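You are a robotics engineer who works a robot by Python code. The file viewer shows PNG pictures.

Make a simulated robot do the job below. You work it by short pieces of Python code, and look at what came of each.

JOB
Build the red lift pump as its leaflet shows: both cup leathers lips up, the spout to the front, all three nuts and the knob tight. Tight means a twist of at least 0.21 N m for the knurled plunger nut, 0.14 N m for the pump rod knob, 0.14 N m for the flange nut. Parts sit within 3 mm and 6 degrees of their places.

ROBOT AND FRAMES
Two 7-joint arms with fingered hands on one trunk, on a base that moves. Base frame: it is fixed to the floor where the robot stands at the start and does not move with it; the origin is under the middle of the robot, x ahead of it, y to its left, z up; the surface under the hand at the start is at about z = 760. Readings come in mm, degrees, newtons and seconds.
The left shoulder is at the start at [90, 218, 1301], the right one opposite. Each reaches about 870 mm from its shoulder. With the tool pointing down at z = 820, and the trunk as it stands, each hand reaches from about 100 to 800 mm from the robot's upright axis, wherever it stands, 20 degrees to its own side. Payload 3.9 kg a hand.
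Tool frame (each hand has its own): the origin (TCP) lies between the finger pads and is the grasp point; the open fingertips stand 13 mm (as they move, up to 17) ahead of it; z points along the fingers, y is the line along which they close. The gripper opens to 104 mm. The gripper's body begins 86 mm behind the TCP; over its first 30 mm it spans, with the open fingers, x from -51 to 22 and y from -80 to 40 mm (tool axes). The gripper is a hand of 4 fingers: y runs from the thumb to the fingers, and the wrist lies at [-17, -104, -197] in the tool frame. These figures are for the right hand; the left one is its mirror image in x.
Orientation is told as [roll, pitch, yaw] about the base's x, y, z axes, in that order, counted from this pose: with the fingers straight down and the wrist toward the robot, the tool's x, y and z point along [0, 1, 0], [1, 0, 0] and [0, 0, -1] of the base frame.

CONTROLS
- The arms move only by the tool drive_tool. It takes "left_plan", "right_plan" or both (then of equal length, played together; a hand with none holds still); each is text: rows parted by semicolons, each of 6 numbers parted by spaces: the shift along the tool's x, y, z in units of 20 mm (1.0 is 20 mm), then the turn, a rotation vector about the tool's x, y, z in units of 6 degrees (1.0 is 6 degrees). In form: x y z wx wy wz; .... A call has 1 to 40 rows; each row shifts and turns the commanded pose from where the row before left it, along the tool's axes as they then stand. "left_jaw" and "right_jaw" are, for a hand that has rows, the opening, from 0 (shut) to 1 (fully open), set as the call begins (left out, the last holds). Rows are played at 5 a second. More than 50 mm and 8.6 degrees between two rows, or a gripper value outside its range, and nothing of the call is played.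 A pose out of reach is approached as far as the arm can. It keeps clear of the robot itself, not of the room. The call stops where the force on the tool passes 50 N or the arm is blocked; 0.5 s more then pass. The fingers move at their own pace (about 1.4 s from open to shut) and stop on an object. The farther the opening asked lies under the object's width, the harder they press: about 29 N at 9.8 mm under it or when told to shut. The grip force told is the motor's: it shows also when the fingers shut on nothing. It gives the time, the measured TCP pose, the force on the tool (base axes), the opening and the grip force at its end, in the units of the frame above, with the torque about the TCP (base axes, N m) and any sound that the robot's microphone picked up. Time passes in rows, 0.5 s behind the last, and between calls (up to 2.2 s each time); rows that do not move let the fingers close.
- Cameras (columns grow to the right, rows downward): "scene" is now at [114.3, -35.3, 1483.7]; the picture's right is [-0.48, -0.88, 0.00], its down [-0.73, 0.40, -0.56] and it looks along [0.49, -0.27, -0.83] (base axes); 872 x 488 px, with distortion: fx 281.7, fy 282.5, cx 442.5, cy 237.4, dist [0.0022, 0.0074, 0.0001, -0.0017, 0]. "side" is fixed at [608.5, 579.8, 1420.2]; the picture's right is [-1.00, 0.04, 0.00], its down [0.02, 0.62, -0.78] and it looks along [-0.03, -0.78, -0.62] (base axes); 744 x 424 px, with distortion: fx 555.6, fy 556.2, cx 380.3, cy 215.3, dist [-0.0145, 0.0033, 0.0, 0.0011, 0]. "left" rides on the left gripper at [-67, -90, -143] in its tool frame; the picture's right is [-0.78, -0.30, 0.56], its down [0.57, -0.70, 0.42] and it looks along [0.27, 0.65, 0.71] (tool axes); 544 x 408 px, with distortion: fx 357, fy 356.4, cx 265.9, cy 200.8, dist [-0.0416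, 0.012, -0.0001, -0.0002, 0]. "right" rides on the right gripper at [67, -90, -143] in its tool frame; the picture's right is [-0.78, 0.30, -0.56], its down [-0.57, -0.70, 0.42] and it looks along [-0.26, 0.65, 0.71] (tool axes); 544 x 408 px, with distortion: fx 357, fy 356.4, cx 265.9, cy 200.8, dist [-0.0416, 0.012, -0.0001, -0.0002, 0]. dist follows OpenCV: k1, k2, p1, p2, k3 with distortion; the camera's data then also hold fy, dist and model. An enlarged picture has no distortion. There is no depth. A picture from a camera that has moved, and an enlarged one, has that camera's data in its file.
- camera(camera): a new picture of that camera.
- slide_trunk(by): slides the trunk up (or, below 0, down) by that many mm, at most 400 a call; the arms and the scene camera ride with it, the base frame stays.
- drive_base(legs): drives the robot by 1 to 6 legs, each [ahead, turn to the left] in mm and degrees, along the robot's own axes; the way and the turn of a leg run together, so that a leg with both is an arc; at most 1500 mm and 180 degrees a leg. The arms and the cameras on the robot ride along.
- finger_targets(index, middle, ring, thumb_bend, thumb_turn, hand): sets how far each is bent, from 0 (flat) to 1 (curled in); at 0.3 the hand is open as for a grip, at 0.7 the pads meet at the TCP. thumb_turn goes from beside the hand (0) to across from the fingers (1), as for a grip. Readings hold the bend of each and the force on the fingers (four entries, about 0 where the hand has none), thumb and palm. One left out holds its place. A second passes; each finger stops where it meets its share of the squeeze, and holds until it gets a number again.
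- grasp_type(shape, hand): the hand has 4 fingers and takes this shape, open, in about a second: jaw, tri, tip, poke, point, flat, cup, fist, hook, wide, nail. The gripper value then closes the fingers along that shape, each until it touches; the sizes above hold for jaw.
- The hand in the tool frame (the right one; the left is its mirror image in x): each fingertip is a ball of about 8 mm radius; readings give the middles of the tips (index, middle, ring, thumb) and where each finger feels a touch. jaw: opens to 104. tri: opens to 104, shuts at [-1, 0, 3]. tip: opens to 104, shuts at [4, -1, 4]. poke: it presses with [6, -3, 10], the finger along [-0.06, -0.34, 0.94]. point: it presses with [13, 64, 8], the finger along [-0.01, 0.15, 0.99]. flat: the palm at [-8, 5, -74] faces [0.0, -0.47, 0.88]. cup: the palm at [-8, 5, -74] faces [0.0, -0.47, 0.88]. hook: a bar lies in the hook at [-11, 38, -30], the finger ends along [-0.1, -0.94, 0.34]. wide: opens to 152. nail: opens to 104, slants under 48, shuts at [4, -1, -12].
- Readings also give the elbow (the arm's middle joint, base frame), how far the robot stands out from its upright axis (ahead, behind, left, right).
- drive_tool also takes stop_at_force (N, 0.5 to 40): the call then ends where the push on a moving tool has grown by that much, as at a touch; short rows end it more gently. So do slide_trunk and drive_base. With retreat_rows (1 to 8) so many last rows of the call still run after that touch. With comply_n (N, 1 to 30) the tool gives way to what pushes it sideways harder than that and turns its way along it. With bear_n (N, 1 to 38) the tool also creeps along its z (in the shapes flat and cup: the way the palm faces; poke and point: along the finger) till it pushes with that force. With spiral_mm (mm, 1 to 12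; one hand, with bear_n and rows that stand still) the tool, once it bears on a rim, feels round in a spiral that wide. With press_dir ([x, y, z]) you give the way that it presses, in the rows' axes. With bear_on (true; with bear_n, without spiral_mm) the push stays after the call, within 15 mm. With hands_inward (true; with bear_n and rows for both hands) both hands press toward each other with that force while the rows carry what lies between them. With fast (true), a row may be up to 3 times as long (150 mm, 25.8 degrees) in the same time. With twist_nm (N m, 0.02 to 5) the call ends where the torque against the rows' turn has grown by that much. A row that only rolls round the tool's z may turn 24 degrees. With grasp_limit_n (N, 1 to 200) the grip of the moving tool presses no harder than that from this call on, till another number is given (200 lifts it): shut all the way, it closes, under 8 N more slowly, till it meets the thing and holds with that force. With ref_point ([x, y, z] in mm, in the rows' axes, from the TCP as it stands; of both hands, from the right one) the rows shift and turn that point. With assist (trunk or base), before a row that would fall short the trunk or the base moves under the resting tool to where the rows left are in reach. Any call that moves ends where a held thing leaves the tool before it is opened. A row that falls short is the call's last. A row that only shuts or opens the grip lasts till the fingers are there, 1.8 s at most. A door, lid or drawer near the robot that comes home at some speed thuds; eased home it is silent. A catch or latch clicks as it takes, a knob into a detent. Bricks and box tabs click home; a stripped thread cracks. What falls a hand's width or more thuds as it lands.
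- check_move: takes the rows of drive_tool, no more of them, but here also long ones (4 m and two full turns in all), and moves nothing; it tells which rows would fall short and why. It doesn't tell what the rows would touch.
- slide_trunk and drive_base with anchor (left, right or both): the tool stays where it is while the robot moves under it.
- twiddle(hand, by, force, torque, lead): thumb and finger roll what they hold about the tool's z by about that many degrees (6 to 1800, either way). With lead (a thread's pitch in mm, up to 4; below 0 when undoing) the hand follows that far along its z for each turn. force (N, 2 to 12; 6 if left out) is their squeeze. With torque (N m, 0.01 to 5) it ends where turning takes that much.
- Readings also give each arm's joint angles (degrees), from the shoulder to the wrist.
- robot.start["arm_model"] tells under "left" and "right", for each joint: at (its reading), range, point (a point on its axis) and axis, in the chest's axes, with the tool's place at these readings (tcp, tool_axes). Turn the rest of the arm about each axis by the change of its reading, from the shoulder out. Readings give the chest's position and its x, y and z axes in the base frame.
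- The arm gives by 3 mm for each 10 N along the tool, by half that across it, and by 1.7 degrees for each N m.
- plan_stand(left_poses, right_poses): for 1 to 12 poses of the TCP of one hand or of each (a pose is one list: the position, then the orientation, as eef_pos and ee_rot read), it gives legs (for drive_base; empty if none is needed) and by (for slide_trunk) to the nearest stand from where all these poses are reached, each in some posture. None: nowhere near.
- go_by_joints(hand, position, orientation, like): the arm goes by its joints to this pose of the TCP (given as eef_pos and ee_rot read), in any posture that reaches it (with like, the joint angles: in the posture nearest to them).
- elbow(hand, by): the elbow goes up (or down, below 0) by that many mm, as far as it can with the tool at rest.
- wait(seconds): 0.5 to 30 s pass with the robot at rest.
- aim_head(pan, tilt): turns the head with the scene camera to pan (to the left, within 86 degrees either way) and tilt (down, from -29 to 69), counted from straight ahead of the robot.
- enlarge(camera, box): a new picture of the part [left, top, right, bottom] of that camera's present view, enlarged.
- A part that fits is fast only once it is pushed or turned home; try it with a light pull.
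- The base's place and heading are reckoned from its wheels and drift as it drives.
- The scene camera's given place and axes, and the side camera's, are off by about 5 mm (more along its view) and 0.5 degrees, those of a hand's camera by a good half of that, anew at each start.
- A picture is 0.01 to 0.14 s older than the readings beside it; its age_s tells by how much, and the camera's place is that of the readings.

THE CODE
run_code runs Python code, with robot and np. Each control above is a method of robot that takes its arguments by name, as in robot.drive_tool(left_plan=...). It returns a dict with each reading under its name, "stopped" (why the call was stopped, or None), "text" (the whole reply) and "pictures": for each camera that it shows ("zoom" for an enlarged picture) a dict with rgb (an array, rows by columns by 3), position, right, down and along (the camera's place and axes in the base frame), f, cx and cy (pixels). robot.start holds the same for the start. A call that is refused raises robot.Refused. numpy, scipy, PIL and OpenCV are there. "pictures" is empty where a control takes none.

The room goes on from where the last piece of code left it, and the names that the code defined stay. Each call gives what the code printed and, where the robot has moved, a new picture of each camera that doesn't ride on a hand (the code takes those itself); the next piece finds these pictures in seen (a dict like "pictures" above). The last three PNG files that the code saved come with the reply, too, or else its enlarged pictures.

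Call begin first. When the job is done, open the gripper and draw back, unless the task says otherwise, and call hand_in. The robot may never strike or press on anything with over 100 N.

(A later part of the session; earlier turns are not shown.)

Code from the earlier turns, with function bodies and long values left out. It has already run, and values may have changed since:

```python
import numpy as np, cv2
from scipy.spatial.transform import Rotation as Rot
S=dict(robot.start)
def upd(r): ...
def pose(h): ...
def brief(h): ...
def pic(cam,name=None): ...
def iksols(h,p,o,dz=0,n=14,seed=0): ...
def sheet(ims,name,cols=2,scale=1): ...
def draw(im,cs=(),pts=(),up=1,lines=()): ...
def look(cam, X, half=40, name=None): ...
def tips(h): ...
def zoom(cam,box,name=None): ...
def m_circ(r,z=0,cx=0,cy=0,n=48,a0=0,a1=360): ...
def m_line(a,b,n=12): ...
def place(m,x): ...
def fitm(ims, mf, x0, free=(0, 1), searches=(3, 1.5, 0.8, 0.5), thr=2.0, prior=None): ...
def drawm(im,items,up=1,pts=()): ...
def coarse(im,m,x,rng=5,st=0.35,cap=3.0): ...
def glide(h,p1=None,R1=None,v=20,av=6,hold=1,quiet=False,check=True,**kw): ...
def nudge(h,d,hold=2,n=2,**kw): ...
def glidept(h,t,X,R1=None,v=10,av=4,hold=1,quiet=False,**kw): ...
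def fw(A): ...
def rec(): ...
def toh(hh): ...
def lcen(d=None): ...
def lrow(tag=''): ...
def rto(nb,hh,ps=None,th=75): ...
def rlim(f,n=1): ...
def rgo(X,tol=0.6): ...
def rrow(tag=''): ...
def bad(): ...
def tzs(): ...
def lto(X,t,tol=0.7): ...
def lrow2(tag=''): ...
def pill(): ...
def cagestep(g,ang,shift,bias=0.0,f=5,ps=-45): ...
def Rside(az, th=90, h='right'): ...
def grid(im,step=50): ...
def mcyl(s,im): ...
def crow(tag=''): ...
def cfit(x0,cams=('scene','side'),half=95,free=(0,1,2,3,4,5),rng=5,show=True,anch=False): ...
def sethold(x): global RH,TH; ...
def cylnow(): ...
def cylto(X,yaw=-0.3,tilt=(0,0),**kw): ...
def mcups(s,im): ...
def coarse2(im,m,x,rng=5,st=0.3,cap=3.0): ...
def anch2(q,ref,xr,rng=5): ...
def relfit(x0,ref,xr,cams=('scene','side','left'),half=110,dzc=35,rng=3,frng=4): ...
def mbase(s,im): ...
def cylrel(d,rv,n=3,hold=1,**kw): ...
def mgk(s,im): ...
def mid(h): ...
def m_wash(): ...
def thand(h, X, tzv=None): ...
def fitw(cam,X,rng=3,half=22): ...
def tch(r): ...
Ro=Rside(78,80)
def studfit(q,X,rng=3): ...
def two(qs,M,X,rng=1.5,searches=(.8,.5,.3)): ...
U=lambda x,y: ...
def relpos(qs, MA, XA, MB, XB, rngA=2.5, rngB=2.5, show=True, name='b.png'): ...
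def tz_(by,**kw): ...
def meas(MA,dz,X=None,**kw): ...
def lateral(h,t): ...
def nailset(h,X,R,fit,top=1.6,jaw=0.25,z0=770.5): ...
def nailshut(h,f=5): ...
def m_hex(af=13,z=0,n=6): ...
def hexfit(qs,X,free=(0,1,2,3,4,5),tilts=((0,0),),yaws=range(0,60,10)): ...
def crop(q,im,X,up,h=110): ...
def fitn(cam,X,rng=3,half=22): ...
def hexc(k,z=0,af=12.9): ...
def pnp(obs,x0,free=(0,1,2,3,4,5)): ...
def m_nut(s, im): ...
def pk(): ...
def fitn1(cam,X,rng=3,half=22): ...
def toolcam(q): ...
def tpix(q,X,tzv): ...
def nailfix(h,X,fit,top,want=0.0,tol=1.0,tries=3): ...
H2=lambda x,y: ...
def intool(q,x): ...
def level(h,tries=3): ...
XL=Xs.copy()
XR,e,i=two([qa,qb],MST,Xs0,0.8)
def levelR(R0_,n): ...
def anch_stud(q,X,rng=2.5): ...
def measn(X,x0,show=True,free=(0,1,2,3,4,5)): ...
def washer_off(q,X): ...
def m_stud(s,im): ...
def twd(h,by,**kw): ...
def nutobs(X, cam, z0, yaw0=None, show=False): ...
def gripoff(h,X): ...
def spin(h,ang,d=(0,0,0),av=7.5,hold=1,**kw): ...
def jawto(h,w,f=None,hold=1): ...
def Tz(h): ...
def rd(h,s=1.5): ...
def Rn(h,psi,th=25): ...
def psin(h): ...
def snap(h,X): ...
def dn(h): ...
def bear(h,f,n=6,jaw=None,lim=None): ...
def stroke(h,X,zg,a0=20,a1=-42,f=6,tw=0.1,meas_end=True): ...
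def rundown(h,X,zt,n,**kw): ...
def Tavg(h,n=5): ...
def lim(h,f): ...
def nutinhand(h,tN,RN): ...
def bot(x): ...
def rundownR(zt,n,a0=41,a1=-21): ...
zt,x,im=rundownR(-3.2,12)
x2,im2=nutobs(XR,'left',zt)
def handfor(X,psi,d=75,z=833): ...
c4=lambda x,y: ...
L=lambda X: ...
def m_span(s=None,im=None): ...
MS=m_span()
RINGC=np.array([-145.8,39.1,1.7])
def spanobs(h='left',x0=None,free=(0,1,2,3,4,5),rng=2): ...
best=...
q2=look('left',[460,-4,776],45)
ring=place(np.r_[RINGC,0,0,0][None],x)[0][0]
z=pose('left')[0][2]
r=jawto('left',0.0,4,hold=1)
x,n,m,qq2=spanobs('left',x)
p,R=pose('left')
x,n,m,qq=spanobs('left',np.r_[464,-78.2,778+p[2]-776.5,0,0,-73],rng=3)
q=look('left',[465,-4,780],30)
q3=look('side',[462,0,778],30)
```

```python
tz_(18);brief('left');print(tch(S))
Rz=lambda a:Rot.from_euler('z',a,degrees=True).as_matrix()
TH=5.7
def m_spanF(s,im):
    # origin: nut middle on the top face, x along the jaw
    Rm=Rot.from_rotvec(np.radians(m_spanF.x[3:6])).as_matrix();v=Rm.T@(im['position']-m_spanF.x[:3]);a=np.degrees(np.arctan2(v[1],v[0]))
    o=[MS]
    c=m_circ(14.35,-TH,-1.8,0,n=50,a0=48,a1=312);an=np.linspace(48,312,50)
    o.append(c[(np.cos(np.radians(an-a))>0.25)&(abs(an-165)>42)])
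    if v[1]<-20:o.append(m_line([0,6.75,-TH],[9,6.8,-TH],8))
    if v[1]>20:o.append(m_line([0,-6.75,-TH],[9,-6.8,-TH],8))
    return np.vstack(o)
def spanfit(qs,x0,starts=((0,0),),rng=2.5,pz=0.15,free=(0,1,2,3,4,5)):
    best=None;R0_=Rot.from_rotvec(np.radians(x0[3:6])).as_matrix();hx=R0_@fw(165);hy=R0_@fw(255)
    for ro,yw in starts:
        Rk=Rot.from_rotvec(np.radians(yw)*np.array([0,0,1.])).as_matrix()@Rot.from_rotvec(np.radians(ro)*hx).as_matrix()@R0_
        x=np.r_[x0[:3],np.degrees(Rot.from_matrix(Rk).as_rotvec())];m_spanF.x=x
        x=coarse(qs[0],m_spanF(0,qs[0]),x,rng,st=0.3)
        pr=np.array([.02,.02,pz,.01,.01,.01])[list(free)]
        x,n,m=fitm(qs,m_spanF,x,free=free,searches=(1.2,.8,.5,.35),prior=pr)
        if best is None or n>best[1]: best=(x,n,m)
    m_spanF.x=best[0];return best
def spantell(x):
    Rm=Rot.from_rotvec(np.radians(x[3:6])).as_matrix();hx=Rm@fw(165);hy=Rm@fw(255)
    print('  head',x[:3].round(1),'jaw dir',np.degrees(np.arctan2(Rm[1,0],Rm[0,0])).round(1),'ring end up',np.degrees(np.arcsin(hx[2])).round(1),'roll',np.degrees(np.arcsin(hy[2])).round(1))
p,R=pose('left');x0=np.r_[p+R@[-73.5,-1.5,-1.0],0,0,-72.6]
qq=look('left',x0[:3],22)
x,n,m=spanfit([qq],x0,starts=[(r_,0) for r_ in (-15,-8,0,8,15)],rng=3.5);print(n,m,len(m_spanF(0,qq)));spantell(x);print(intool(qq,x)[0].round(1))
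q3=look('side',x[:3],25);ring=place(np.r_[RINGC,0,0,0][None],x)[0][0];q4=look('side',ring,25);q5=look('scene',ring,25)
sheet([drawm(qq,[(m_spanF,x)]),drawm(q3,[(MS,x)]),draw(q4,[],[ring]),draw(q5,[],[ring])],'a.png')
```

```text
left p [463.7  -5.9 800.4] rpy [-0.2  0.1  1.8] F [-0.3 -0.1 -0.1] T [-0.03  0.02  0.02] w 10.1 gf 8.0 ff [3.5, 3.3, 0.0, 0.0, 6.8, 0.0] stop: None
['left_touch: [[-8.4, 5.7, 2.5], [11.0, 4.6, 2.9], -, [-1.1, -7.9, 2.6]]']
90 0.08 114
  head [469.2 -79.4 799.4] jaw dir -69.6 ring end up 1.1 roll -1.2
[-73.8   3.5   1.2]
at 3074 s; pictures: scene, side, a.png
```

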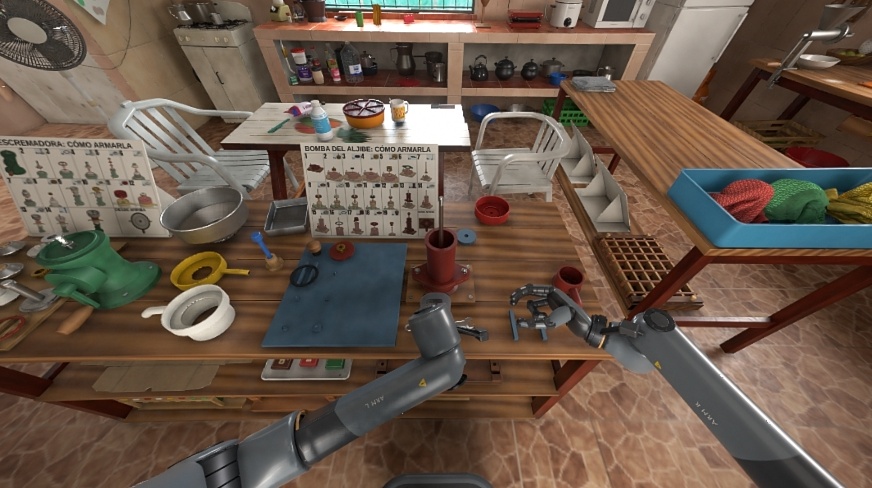

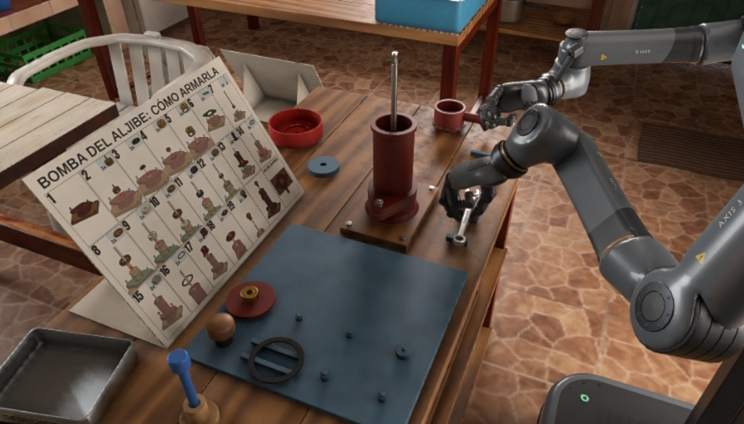

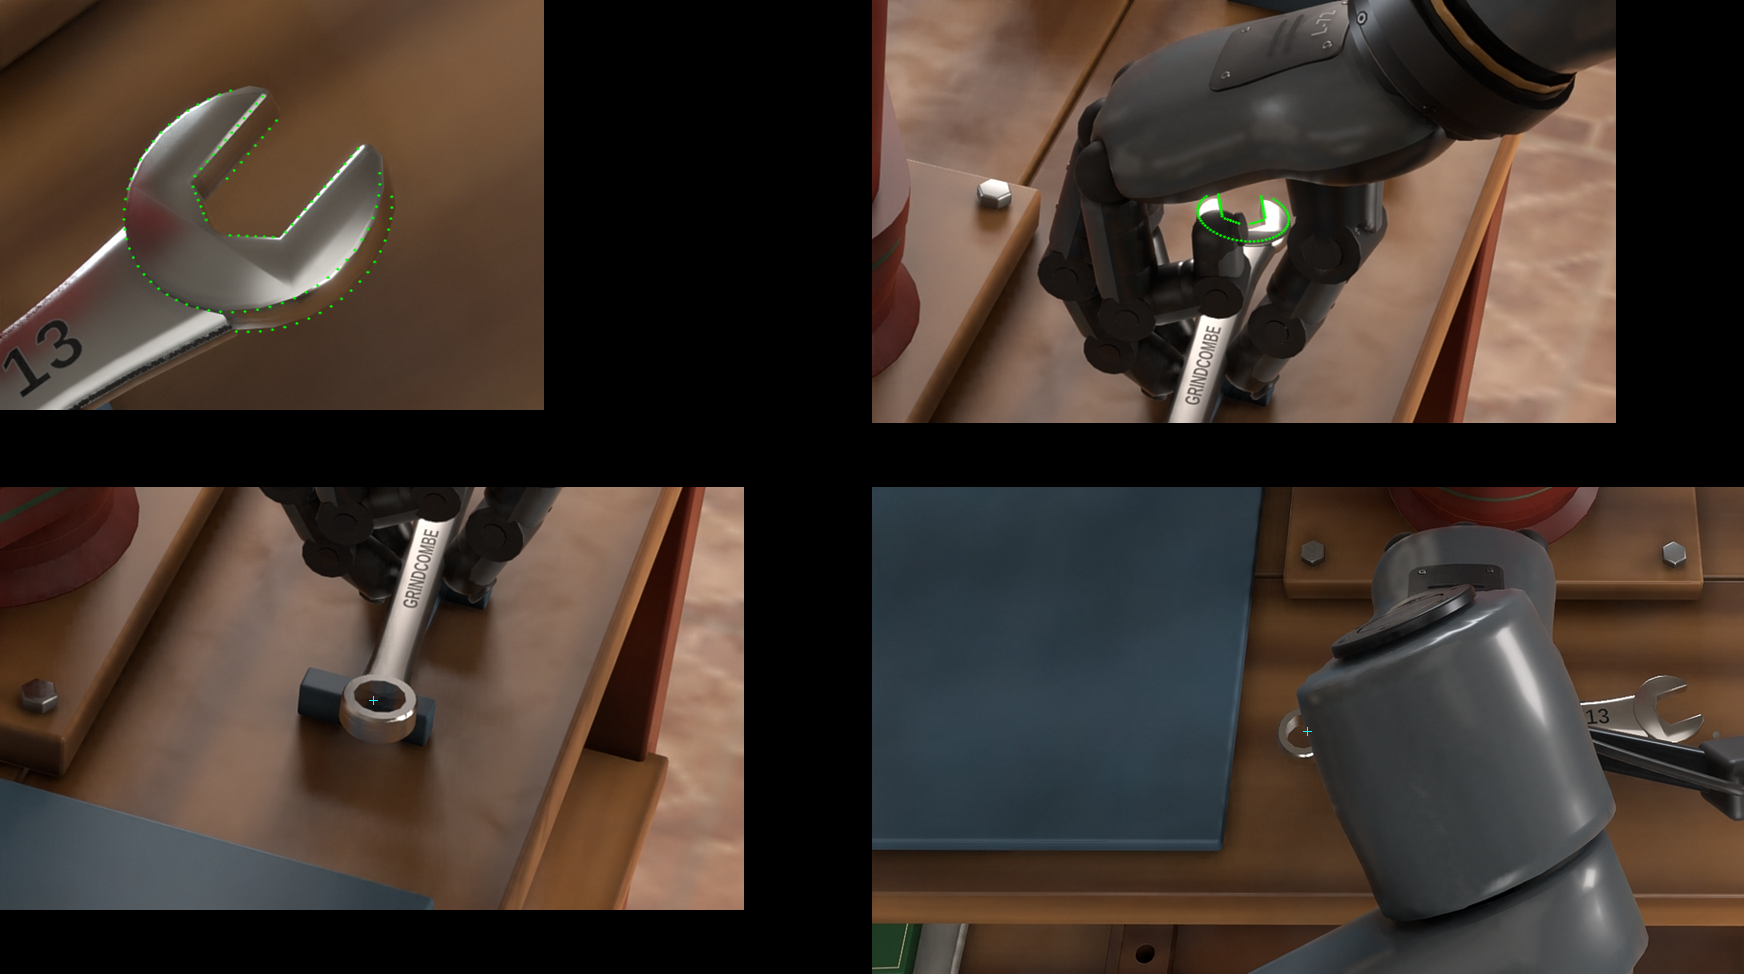

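```python
TH=5.3
SPT={};SPT['left']=intool(qq,x)
def spanpred(h):
    p,R=pose(h);t,Rt=SPT[h];return np.r_[p+R@t,np.degrees(Rot.from_matrix(R@Rt).as_rotvec())]
def spanto(h,X,jd,v=10,av=4,level=True,**kw):
    t,Rt=SPT[h];R1=Rz(jd)@Rt.T
    if not level:
        R=pose(h)[1];Rm=R@Rt;R1=Rz(jd-np.degrees(np.arctan2(Rm[1,0],Rm[0,0])))@R
    return glidept(h,t,X,R1,v=v,av=av,**kw)
glide('left',[465,0,860],None,v=12)
glide('left',[500,150,862],[0,0,10],v=15)
spanto('left',XL+[0,0,18]-26*fw(-58),-58,v=12)
brief('left');print(tch(S))
glide('right',[500,-170,920],Ro,v=25,av=6)
glide('right',[500,-70,875],Ro,v=20)
qq=look('left',spanpred('left')[:3],22);x,n,m=spanfit([qq],spanpred('left'),rng=3);print(n,m);spantell(x);print(intool(qq,x)[0].round(1))
xn,im=nutobs(XL,'left',-5.35)
xn2,im2=nutobs(XL,'right',-5.35)
q5=look('right',XL+[-5,10,0],40)
sheet([drawm(qq,[(m_spanF,x)]),im,im2,q5['rgb']],'a.png')
```

```text
left p [464.   -0.4 856.9] rpy [-0.2  0.1  1.8] F [-0.1 -1.   0.5] T [ 0.   -0.01  0.  ] w 0.2 gf 5.0 ff [0.0, 0.1, 0.0, 0.0, 0.0, 0.0] stop: stopped in row 9 (left hand): the held thing left the tool; the commanded pose is now the measured one
Traceback (most recent call last):
  File "code441", line 10, in <module>
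    glide('left',[465,0,860],None,v=12)
    ~~~~~^^^^^^^^^^^^^^^^^^^^^^^^^^^^^^
  File "code83", line 12, in glide
    if r.get('stopped') and 'stop_at_force' not in kw: raise RuntimeError(r['stopped'])
                                                       ^^^^^^^^^^^^^^^^^^^^^^^^^^^^^^^^
RuntimeError: stopped in row 9 (left hand): the held thing left the tool; the commanded pose is now the measured one
at 3076 s; pictures: scene, side
```

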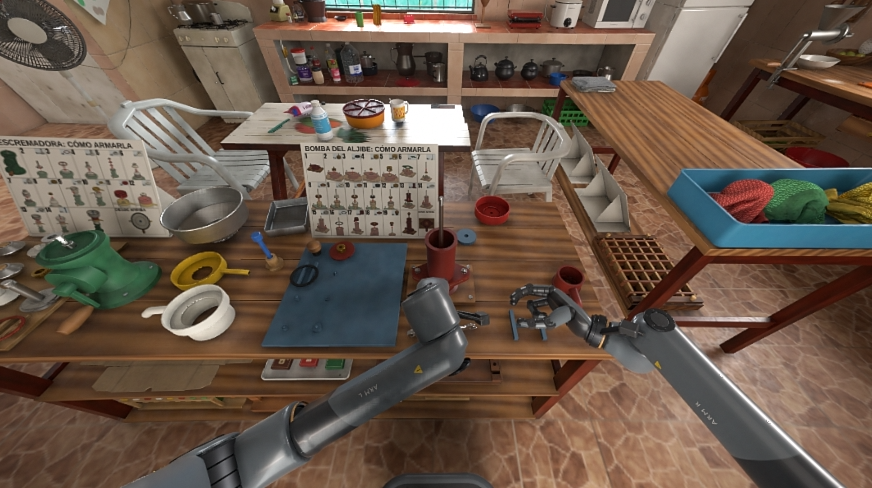

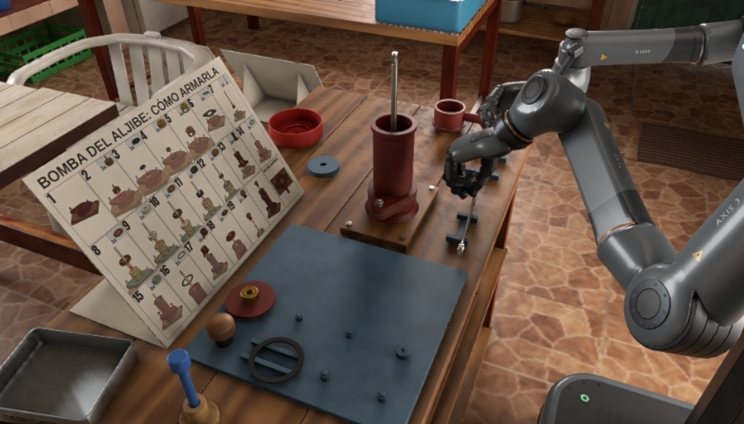

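```python
print(S['text'][-600:])
q1=look('side',[460,0,778],60);q2=pic('left');q3=look('left',[460,-40,778],50);q4=look('right',[460,0,778],70)
sheet([q1['rgb'],q2['rgb'],q3['rgb'],q4['rgb']],'a.png')
```

```text
-27.3, 2.5]]
right_joint angles: [-15.5, 47.3, -6.9, 109.8, 127.4, -42.3, -5.8]
right_elbow: [-150.9, -403.6, 1045.7]
left joints allow a turn about the tool's z of: [260.0, -50.0]
trunk travel left (down, up): [-694.0, 246.0]
robot x, y, heading: [0.1, 2.2, -24.0]
stands out: [511.0, 242.0, 353.0, 508.0]
chest position: [-0.3, -0.7, 1239.8]
chest axes: [[0.9145, -0.4046, -0.0001], [0.4046, 0.9145, 0.0001], [0.0, -0.0001, 1.0]]
head pan, tilt: [-0.1, 46.1]
stops so far: 4, the hardest at 91 N
stopped in row 9 (left hand): the held thing left the tool; the commanded pose is now the measured one
at 3076 s; pictures: a.png
```

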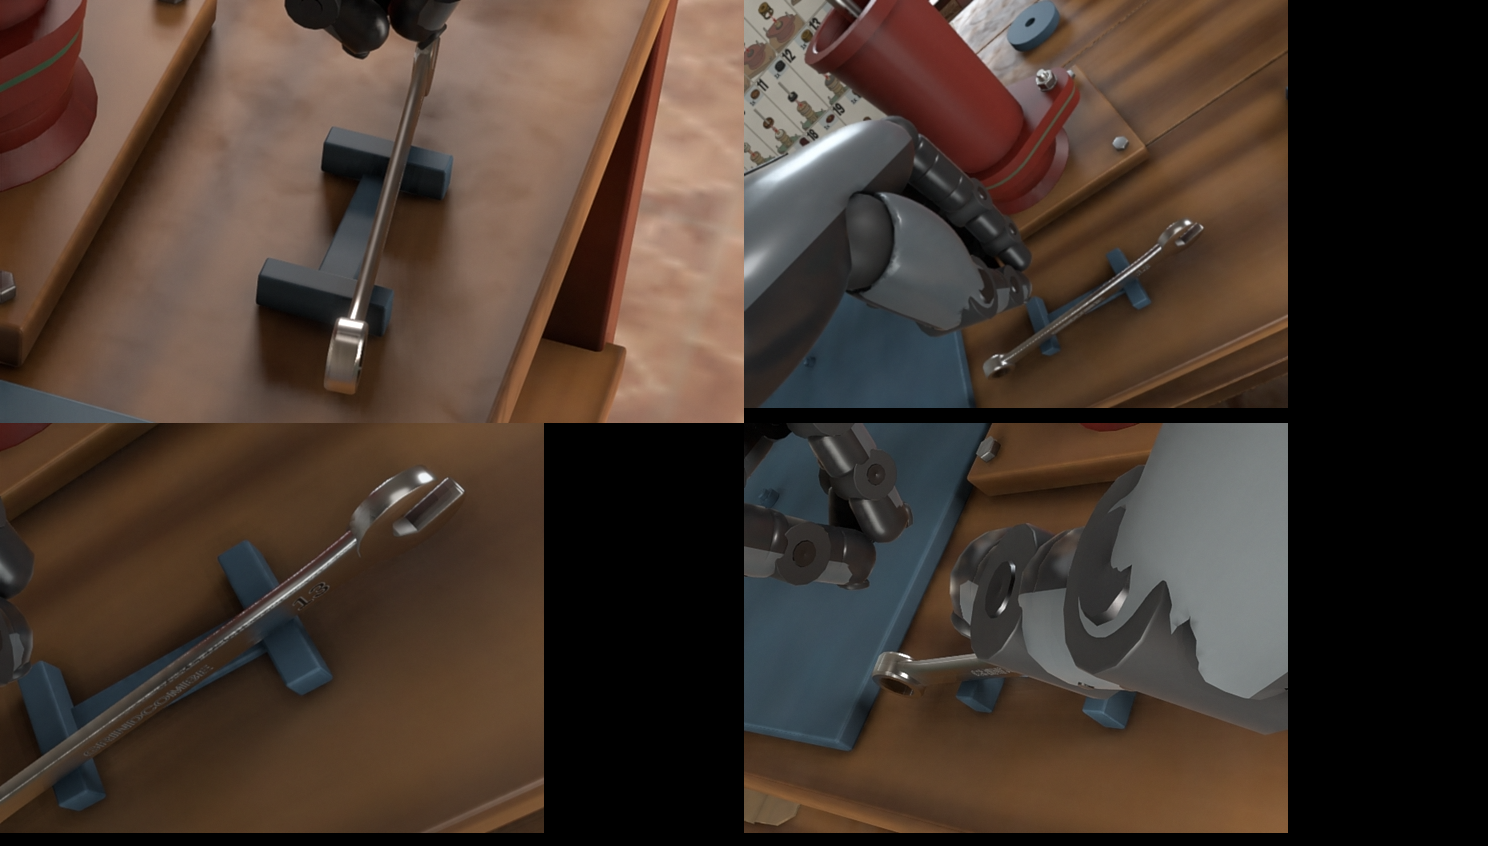

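```python
def Rup(al):
    z=fw(al);y=np.array([0,0,-1.]);return np.c_[np.cross(y,z),y,z]
for X,als in ((XL,(-60,-73,-90,-103,-120,-133)),(XR,(30,0,-30,-60))):
    for al in als:
        p=np.r_[X[:2]+75*fw(al-90)[:2],830.5];print(al,p.round(0),[ (q.round(0).tolist(),round(m)) for q,m,pts in iksols('left',p,Rup(al),n=10)[:2]])
print(S['left_joint angles'])
qa=look('left',[466,-78,782],22);qb=look('left',[450,72,782],22);qc=look('side',[458,0,780],50);qd=look('scene',[466,-60,782],30)
sheet([qa['rgb'],qb['rgb'],qc['rgb'],qd['rgb']],'a.png')
```

```text
-60 [541.  22. 830.] [([33.0, 51.0, -72.0, 87.0, -64.0, 11.0, -66.0], 57)]
-73 [534.  38. 830.] [([19.0, 43.0, -46.0, 79.0, -75.0, 39.0, -80.0], 65)]
-90 [531.  60. 830.] [([28.0, 43.0, -51.0, 67.0, -62.0, 56.0, -99.0], 59), ([86.0, 36.0, -138.0, 70.0, -142.0, -46.0, 43.0], 9)]
-103 [533.  76. 830.] [([36.0, 40.0, -56.0, 53.0, -58.0, 70.0, -112.0], 45), ([84.0, 31.0, -140.0, 57.0, -151.0, -60.0, 45.0], 7)]
-120 [541.  97. 830.] [([51.0, 27.0, -68.0, 20.0, -54.0, 91.0, -133.0], 18), ([65.0, -6.0, 114.0, 46.0, 122.0, 108.0, -159.0], 7)]
-133 [551. 111. 830.] []
30 [ 644. -133.  830.] []
0 [ 606. -144.  830.] [([46.0, -6.0, -83.0, 53.0, -11.0, -64.0, -80.0], 17), ([81.0, -10.0, -110.0, 48.0, -144.0, 58.0, 110.0], 13)]
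-30 [ 569. -133.  830.] [([43.0, 19.0, -88.0, 81.0, -14.0, -45.0, -94.0], 42)]
-60 [ 542. -106.  830.] [([35.0, 31.0, -63.0, 79.0, -113.0, 20.0, -23.0], 51), ([56.0, 36.0, -100.0, 84.0, -34.0, -9.0, -75.0], 47)]
[14.2, 18.2, -56.1, 111.8, -11.3, -86.9, 63.8]
at 3076 s; pictures: a.png
```

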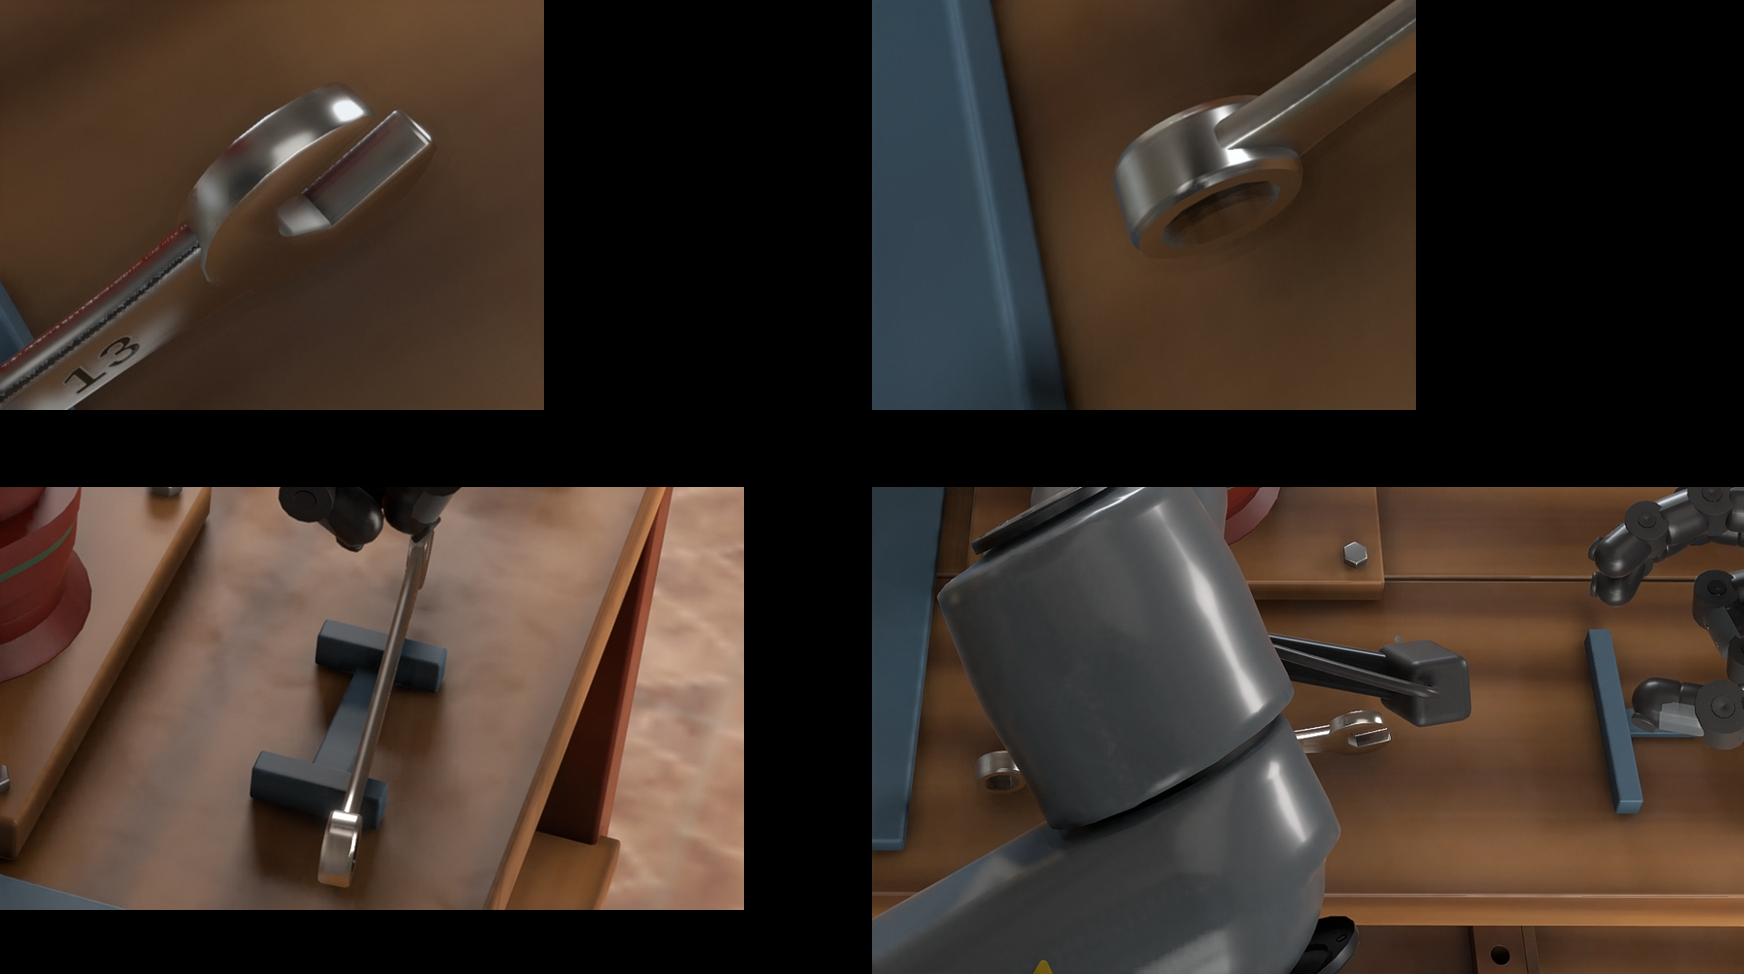

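```python
Redge=Rot.from_euler('y',-90,degrees=True).as_matrix()@Rz(-75)
x0=np.r_[466,-78,782,np.degrees(Rot.from_matrix(Rz(5)@Redge).as_rotvec())]
obs=[(qa,np.array([10,-6.8,0]),(434,143)),(qa,np.array([10,-6.8,-5.3]),(400,111)),(qa,np.array([-3.8,-6.75,0]),(331,223)),(qa,np.array([-3.8,-6.75,-5.3]),(303,194)),
     (qb,RINGC,(349,213)),(qc,RINGC-[0,0,4.4],(340,361)),(qd,RINGC,(130,294)),(qd,np.array([10,-6.8,-2.6]),(1388-872,735-487))]
xe,e=pnp(obs,x0);print(xe.round(1),e)
Rm=Rot.from_rotvec(np.radians(xe[3:6])).as_matrix()
G=xe[:3]+Rm@(74*fw(165)+[0,0,-2.65]);hx=Rm@fw(165);print('grip',G.round(1),'axis',hx.round(3),'normal',Rm[:,2].round(2))
a_=xe[:3]+Rm@[0,0,-2.65];b_=xe[:3]+Rm@(151*fw(165)+[0,0,-2.65]);up=Rm@fw(75)*7
q5=look('left',G,45)
sheet([drawm(qa,[(MS,xe)]),draw(q5,[],[G],lines=[(a_+up,b_+up)]),draw(qc,[],[G],lines=[(a_+up,b_+up)])],'a.png')
```

```text
[464.6 -83.3 776.7  65.6 -75.5 -51.6] 1.3505448813877905
grip [458.8  -9.5 777.6] axis [-0.11  0.99  0.01] normal [-0.99 -0.11 -0.09]
at 3076 s; pictures: a.png
```

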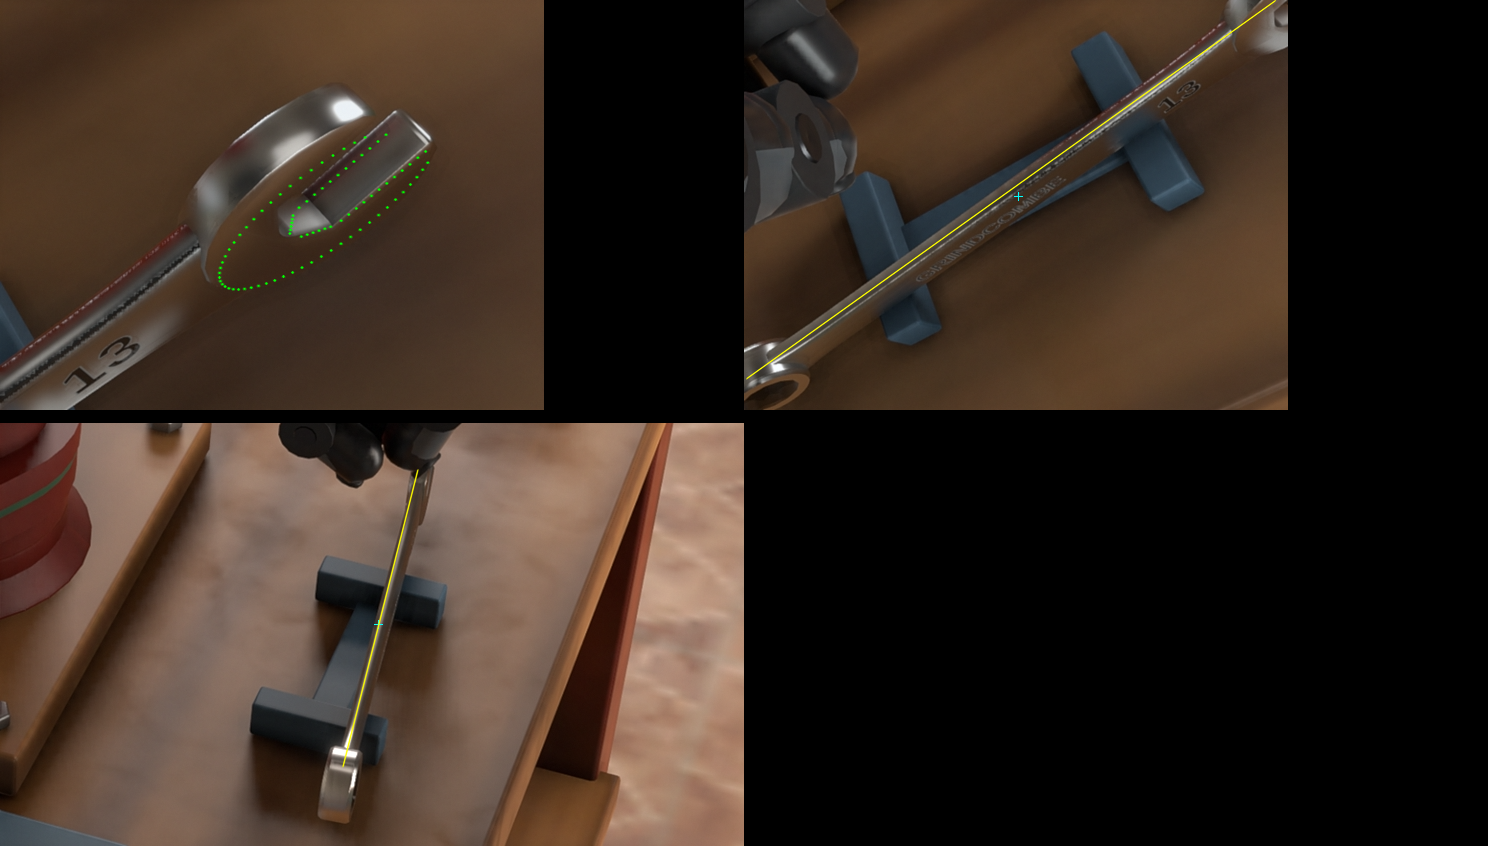

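```python
jawto('left',0.24,5,hold=2)
glide('left',[458,-3,830],[0,0,6.3],v=10)
glide('left',[458,-3,806],[0,0,6.3],v=8)
z=pose('left')[0][2]
r=upd(robot.slide_trunk(by=781.5-z,stop_at_force=1.5));print(r['stopped']);brief('left');print(tips('left').round(1))
q3=look('side',[457,0,780],20);q=look('left',[457,-8,780],28)
sheet([q['rgb'],cv2.resize(q3['rgb'][60:360,220:520],None,fx=2.5,fy=2.5,interpolation=cv2.INTER_CUBIC)],'a.png')
```

```text
left p [457.4  -3.4 828.7] rpy [0.  0.2 6.5] F [-0.6 -0.3  0. ] T [ 0.01 -0.02 -0.02] w 25.3 gf 0.1 ff [0.0, 0.0, 0.0, 0.1, 0.0, 0.0] stop: None
left p [459.7  -0.8 806.1] rpy [-0.  -0.4  6.3] F [ 0.  -0.1  0. ] T [-0.01 -0.02  0.  ] w 25.3 gf 0.0 ff [0.0, 0.1, 0.0, 0.1, 0.0, 0.1] stop: None
None
left p [459.9  -1.8 782.3] rpy [-0.  -0.4  6.3] F [-0.5  0.3  0.5] T [-0.01 -0.03  0.01] w 25.3 gf 0.1 ff [0.0, 0.0, 0.0, 0.0, 0.1, 0.0] stop: None
[[480.2  -8.3 777.9]
 [479.1  11.4 778.2]
 [450.2  27.2 836.1]
 [439.6  -3.9 778.9]]
at 3082 s; pictures: scene, side, a.png
```

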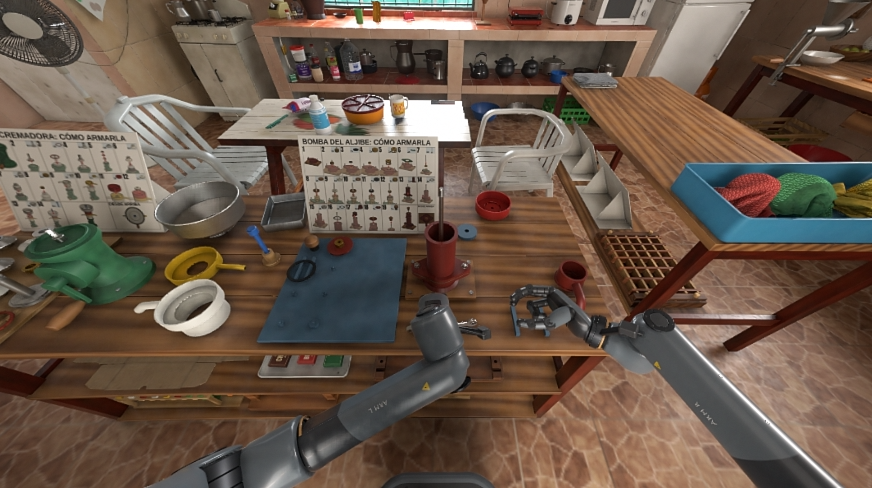

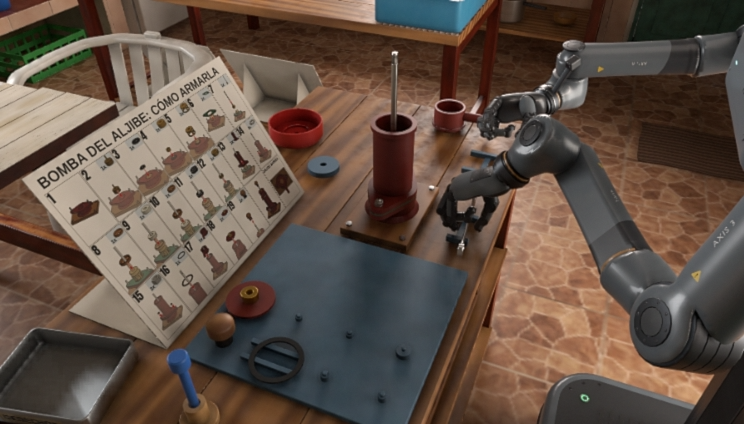

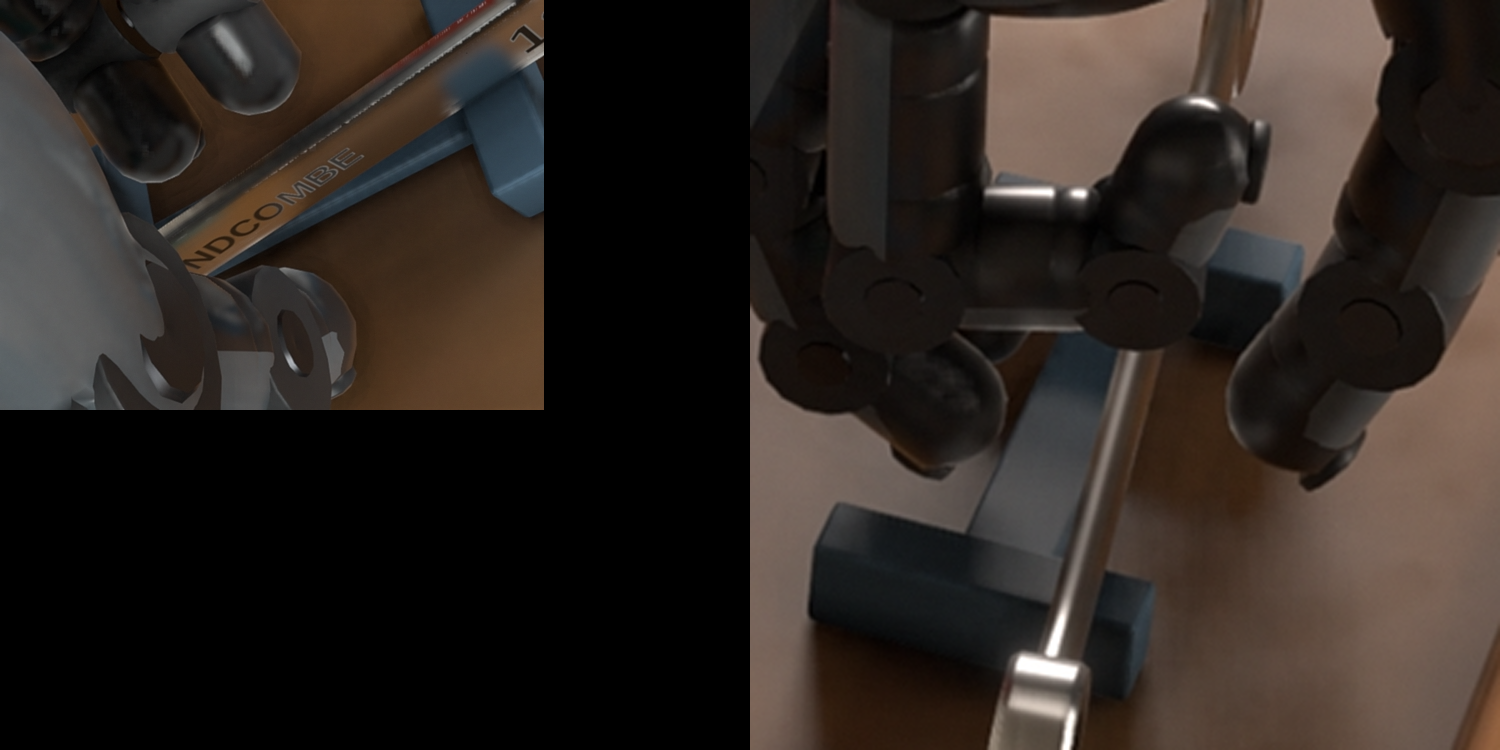

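```python
p,R=pose('left')
nudge('left',[-2.0,-1,-0.3],n=2,hold=2);brief('left')
jawto('left',0.11,5,hold=3);brief('left');print(tips('left').round(1),tch(S))
q3=look('side',[457,0,780],20);q=look('left',[457,-8,780],28)
sheet([q['rgb'],cv2.resize(q3['rgb'][60:360,220:520],None,fx=2.5,fy=2.5,interpolation=cv2.INTER_CUBIC)],'a.png')
```

```text
left p [456.6  -2.1 782.3] rpy [-0.  -0.4  6.3] F [ 0.7  0.2 -0.1] T [ 0.   -0.01 -0.02] w 25.3 gf 0.1 ff [0.0, 0.0, 0.2, 0.0, 0.0, 0.1] stop: None
left p [456.6  -2.1 782.3] rpy [-0.  -0.4  6.3] F [ 0.2 -1.  -0.6] T [ 0.01  0.04 -0.01] w 11.7 gf 0.0 ff [0.0, 0.0, 0.0, 0.1, 0.1, 0.0] stop: None
[[471.6  -8.9 778.1]
 [468.9   9.9 779.6]
 [446.9  27.  836.1]
 [441.9  -3.4 778.1]] []
at 3084 s; pictures: scene, side, a.png
```

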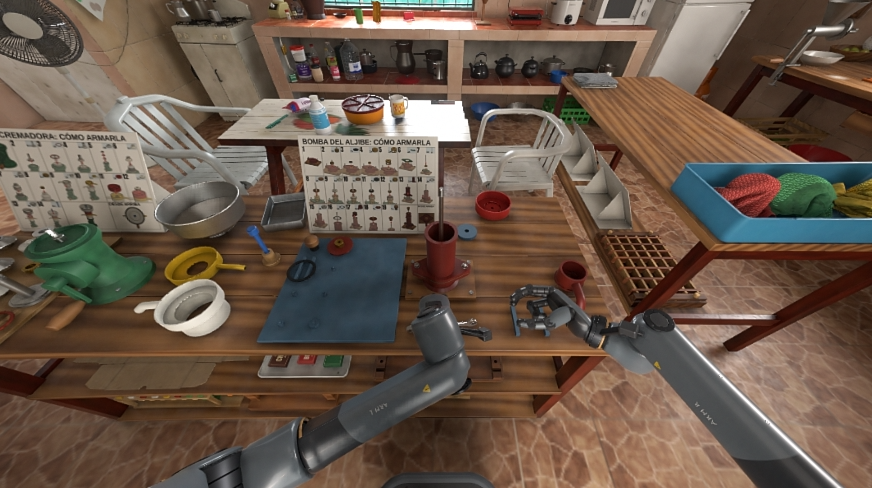

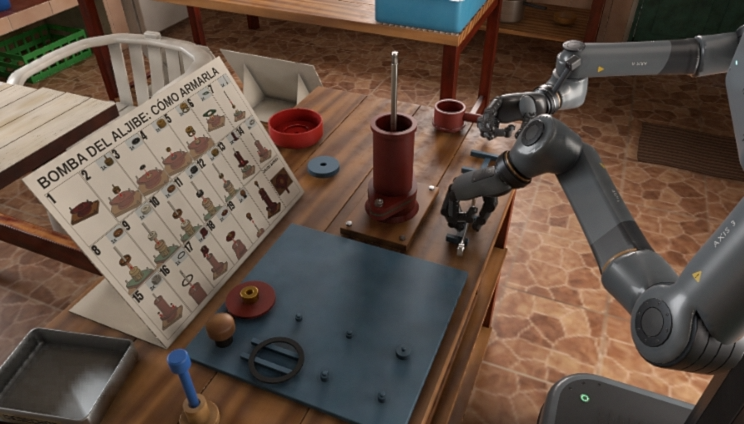

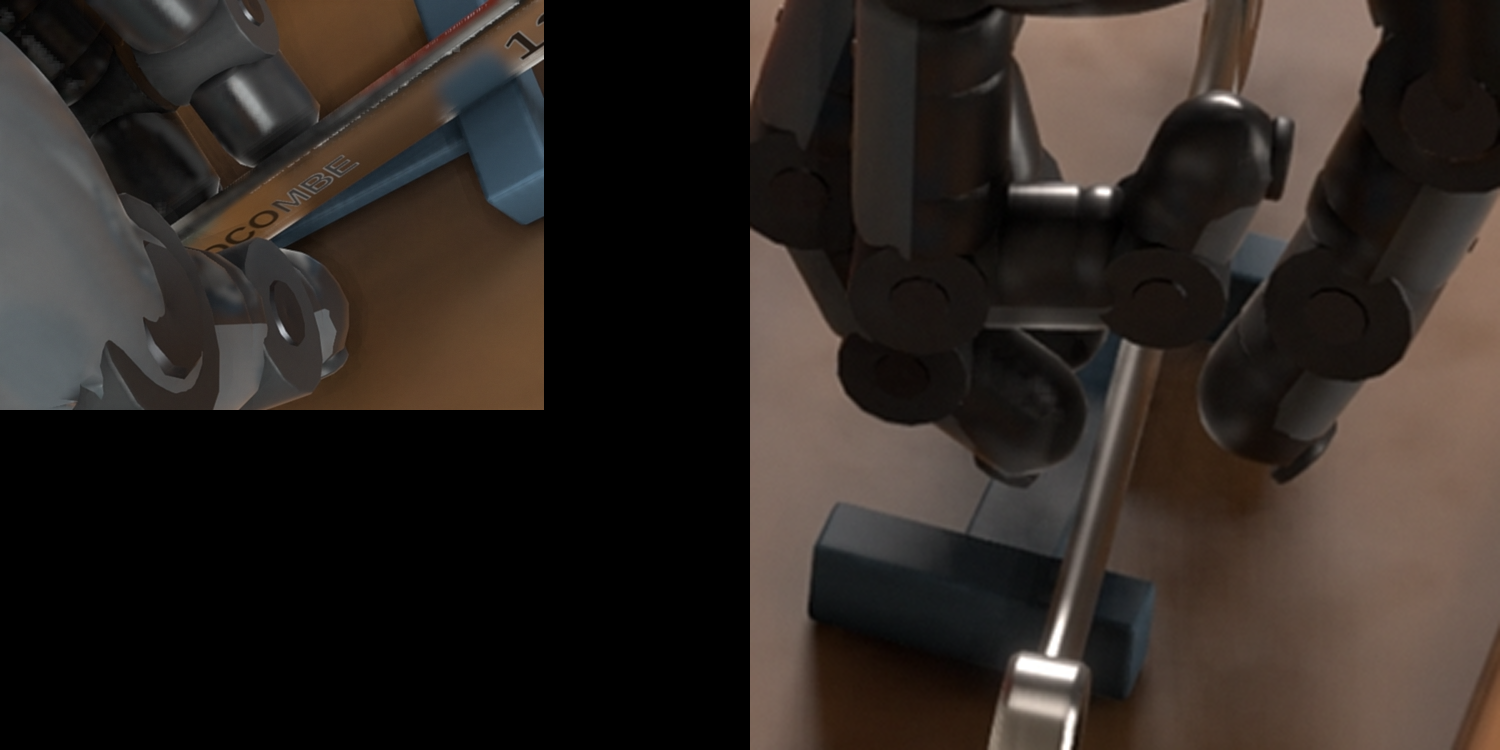

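```python
r=jawto('left',0.0,8,hold=1);upd(robot.wait(seconds=1));brief('left');print(np.array(S['left_fingertips']).tolist(),tch(S))
q3=look('side',[457,0,780],20);q=look('left',[457,-8,780],28)
sheet([q['rgb'],cv2.resize(q3['rgb'][60:360,220:520],None,fx=2.5,fy=2.5,interpolation=cv2.INTER_CUBIC)],'a.png')
```

```text
left p [456.6  -2.1 782.1] rpy [-0.  -0.4  6.3] F [-0.2  0.4  0.6] T [ 0.01  0.   -0.02] w 1.0 gf 8.0 ff [3.6, 3.6, 0.0, 0.0, 7.2, 0.0] stop: None
[[-8.0, 9.6, 4.1], [11.2, 8.1, 4.1], [30.7, -4.5, -63.5], [0.1, -7.0, 2.6]] ['left_touch: [[-8.5, 4.6, 3.6], [11.3, 2.0, 3.2], -, [0.2, -0.7, 2.3]]']
at 3087 s; pictures: scene, side, a.png
```

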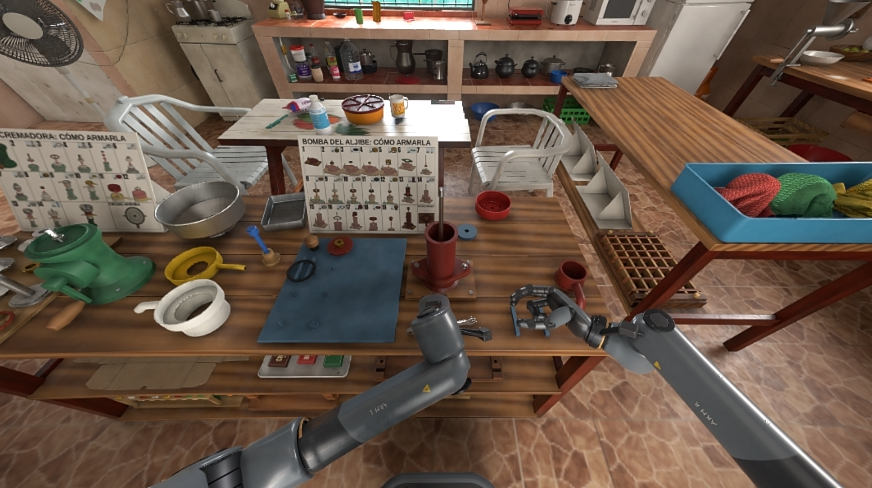

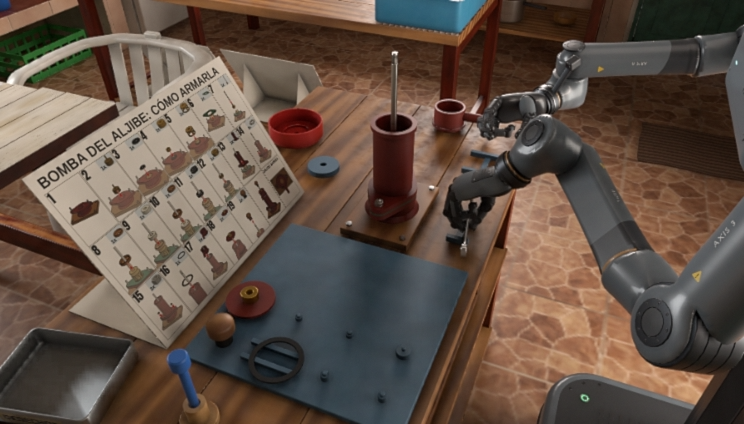

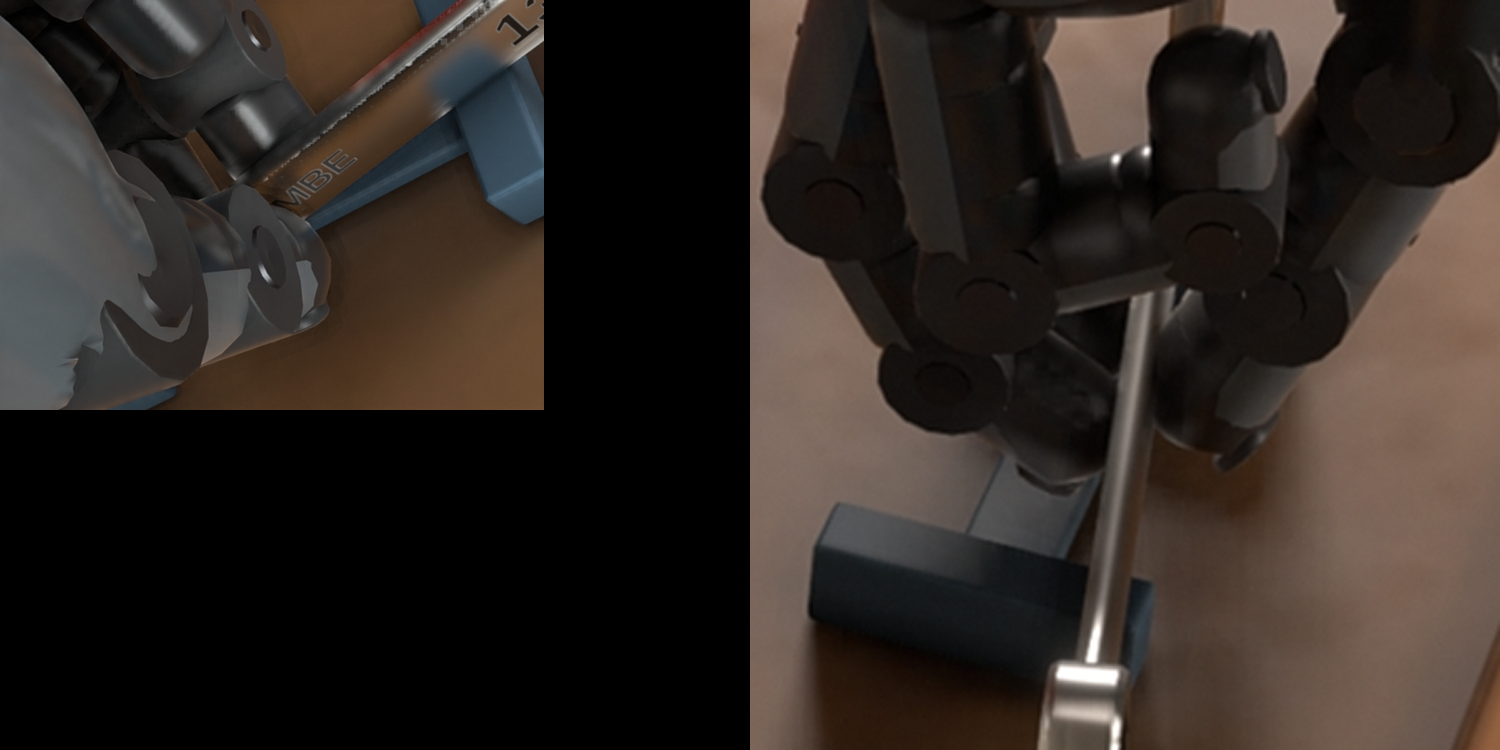

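```python
BOX=[300,130,480,265]
ims=[zoom('left',BOX)['rgb']]
lim('left',13);brief('left');print(tch(S));ims.append(zoom('left',BOX)['rgb'])
tz_(5);brief('left');print(tch(S));ims.append(zoom('left',BOX)['rgb'])
upd(robot.wait(seconds=6));brief('left');print(tch(S));ims.append(zoom('left',BOX)['rgb'])
sheet(ims,'a.png')
```

```text
left p [456.7  -2.  782.1] rpy [-0.  -0.4  6.3] F [-0.2  0.1  0.4] T [ 0.02  0.01 -0.03] w 0.3 gf 12.9 ff [5.9, 5.5, 0.0, 0.1, 11.4, 0.0] stop: None
['left_touch: [[-7.6, 4.3, 4.2], [10.3, 2.0, 2.3], -, [-0.4, -1.3, 3.0]]']
left p [455.9  -3.2 786.8] rpy [-0.  -0.4  6.3] F [ 1.   0.3 -0.4] T [-0.    0.01  0.  ] w 0.0 gf 13.3 ff [6.0, 5.6, 0.0, 0.0, 11.4, 0.0] stop: None
['left_touch: [[-8.3, 2.8, 2.6], [11.6, 2.1, 3.9], -, [1.1, -1.5, 3.0]]']
left p [455.9  -3.2 786.9] rpy [-0.  -0.4  6.3] F [ 0.   0.  -0.7] T [0.02 0.02 0.01] w 0.0 gf 13.1 ff [5.6, 5.9, 0.1, 0.1, 11.4, 0.1] stop: None
['left_touch: [[-8.1, 3.0, 4.0], [10.8, 1.8, 3.8], -, [0.3, -1.7, 2.7]]']
at 3094 s; pictures: scene, side, a.png
```

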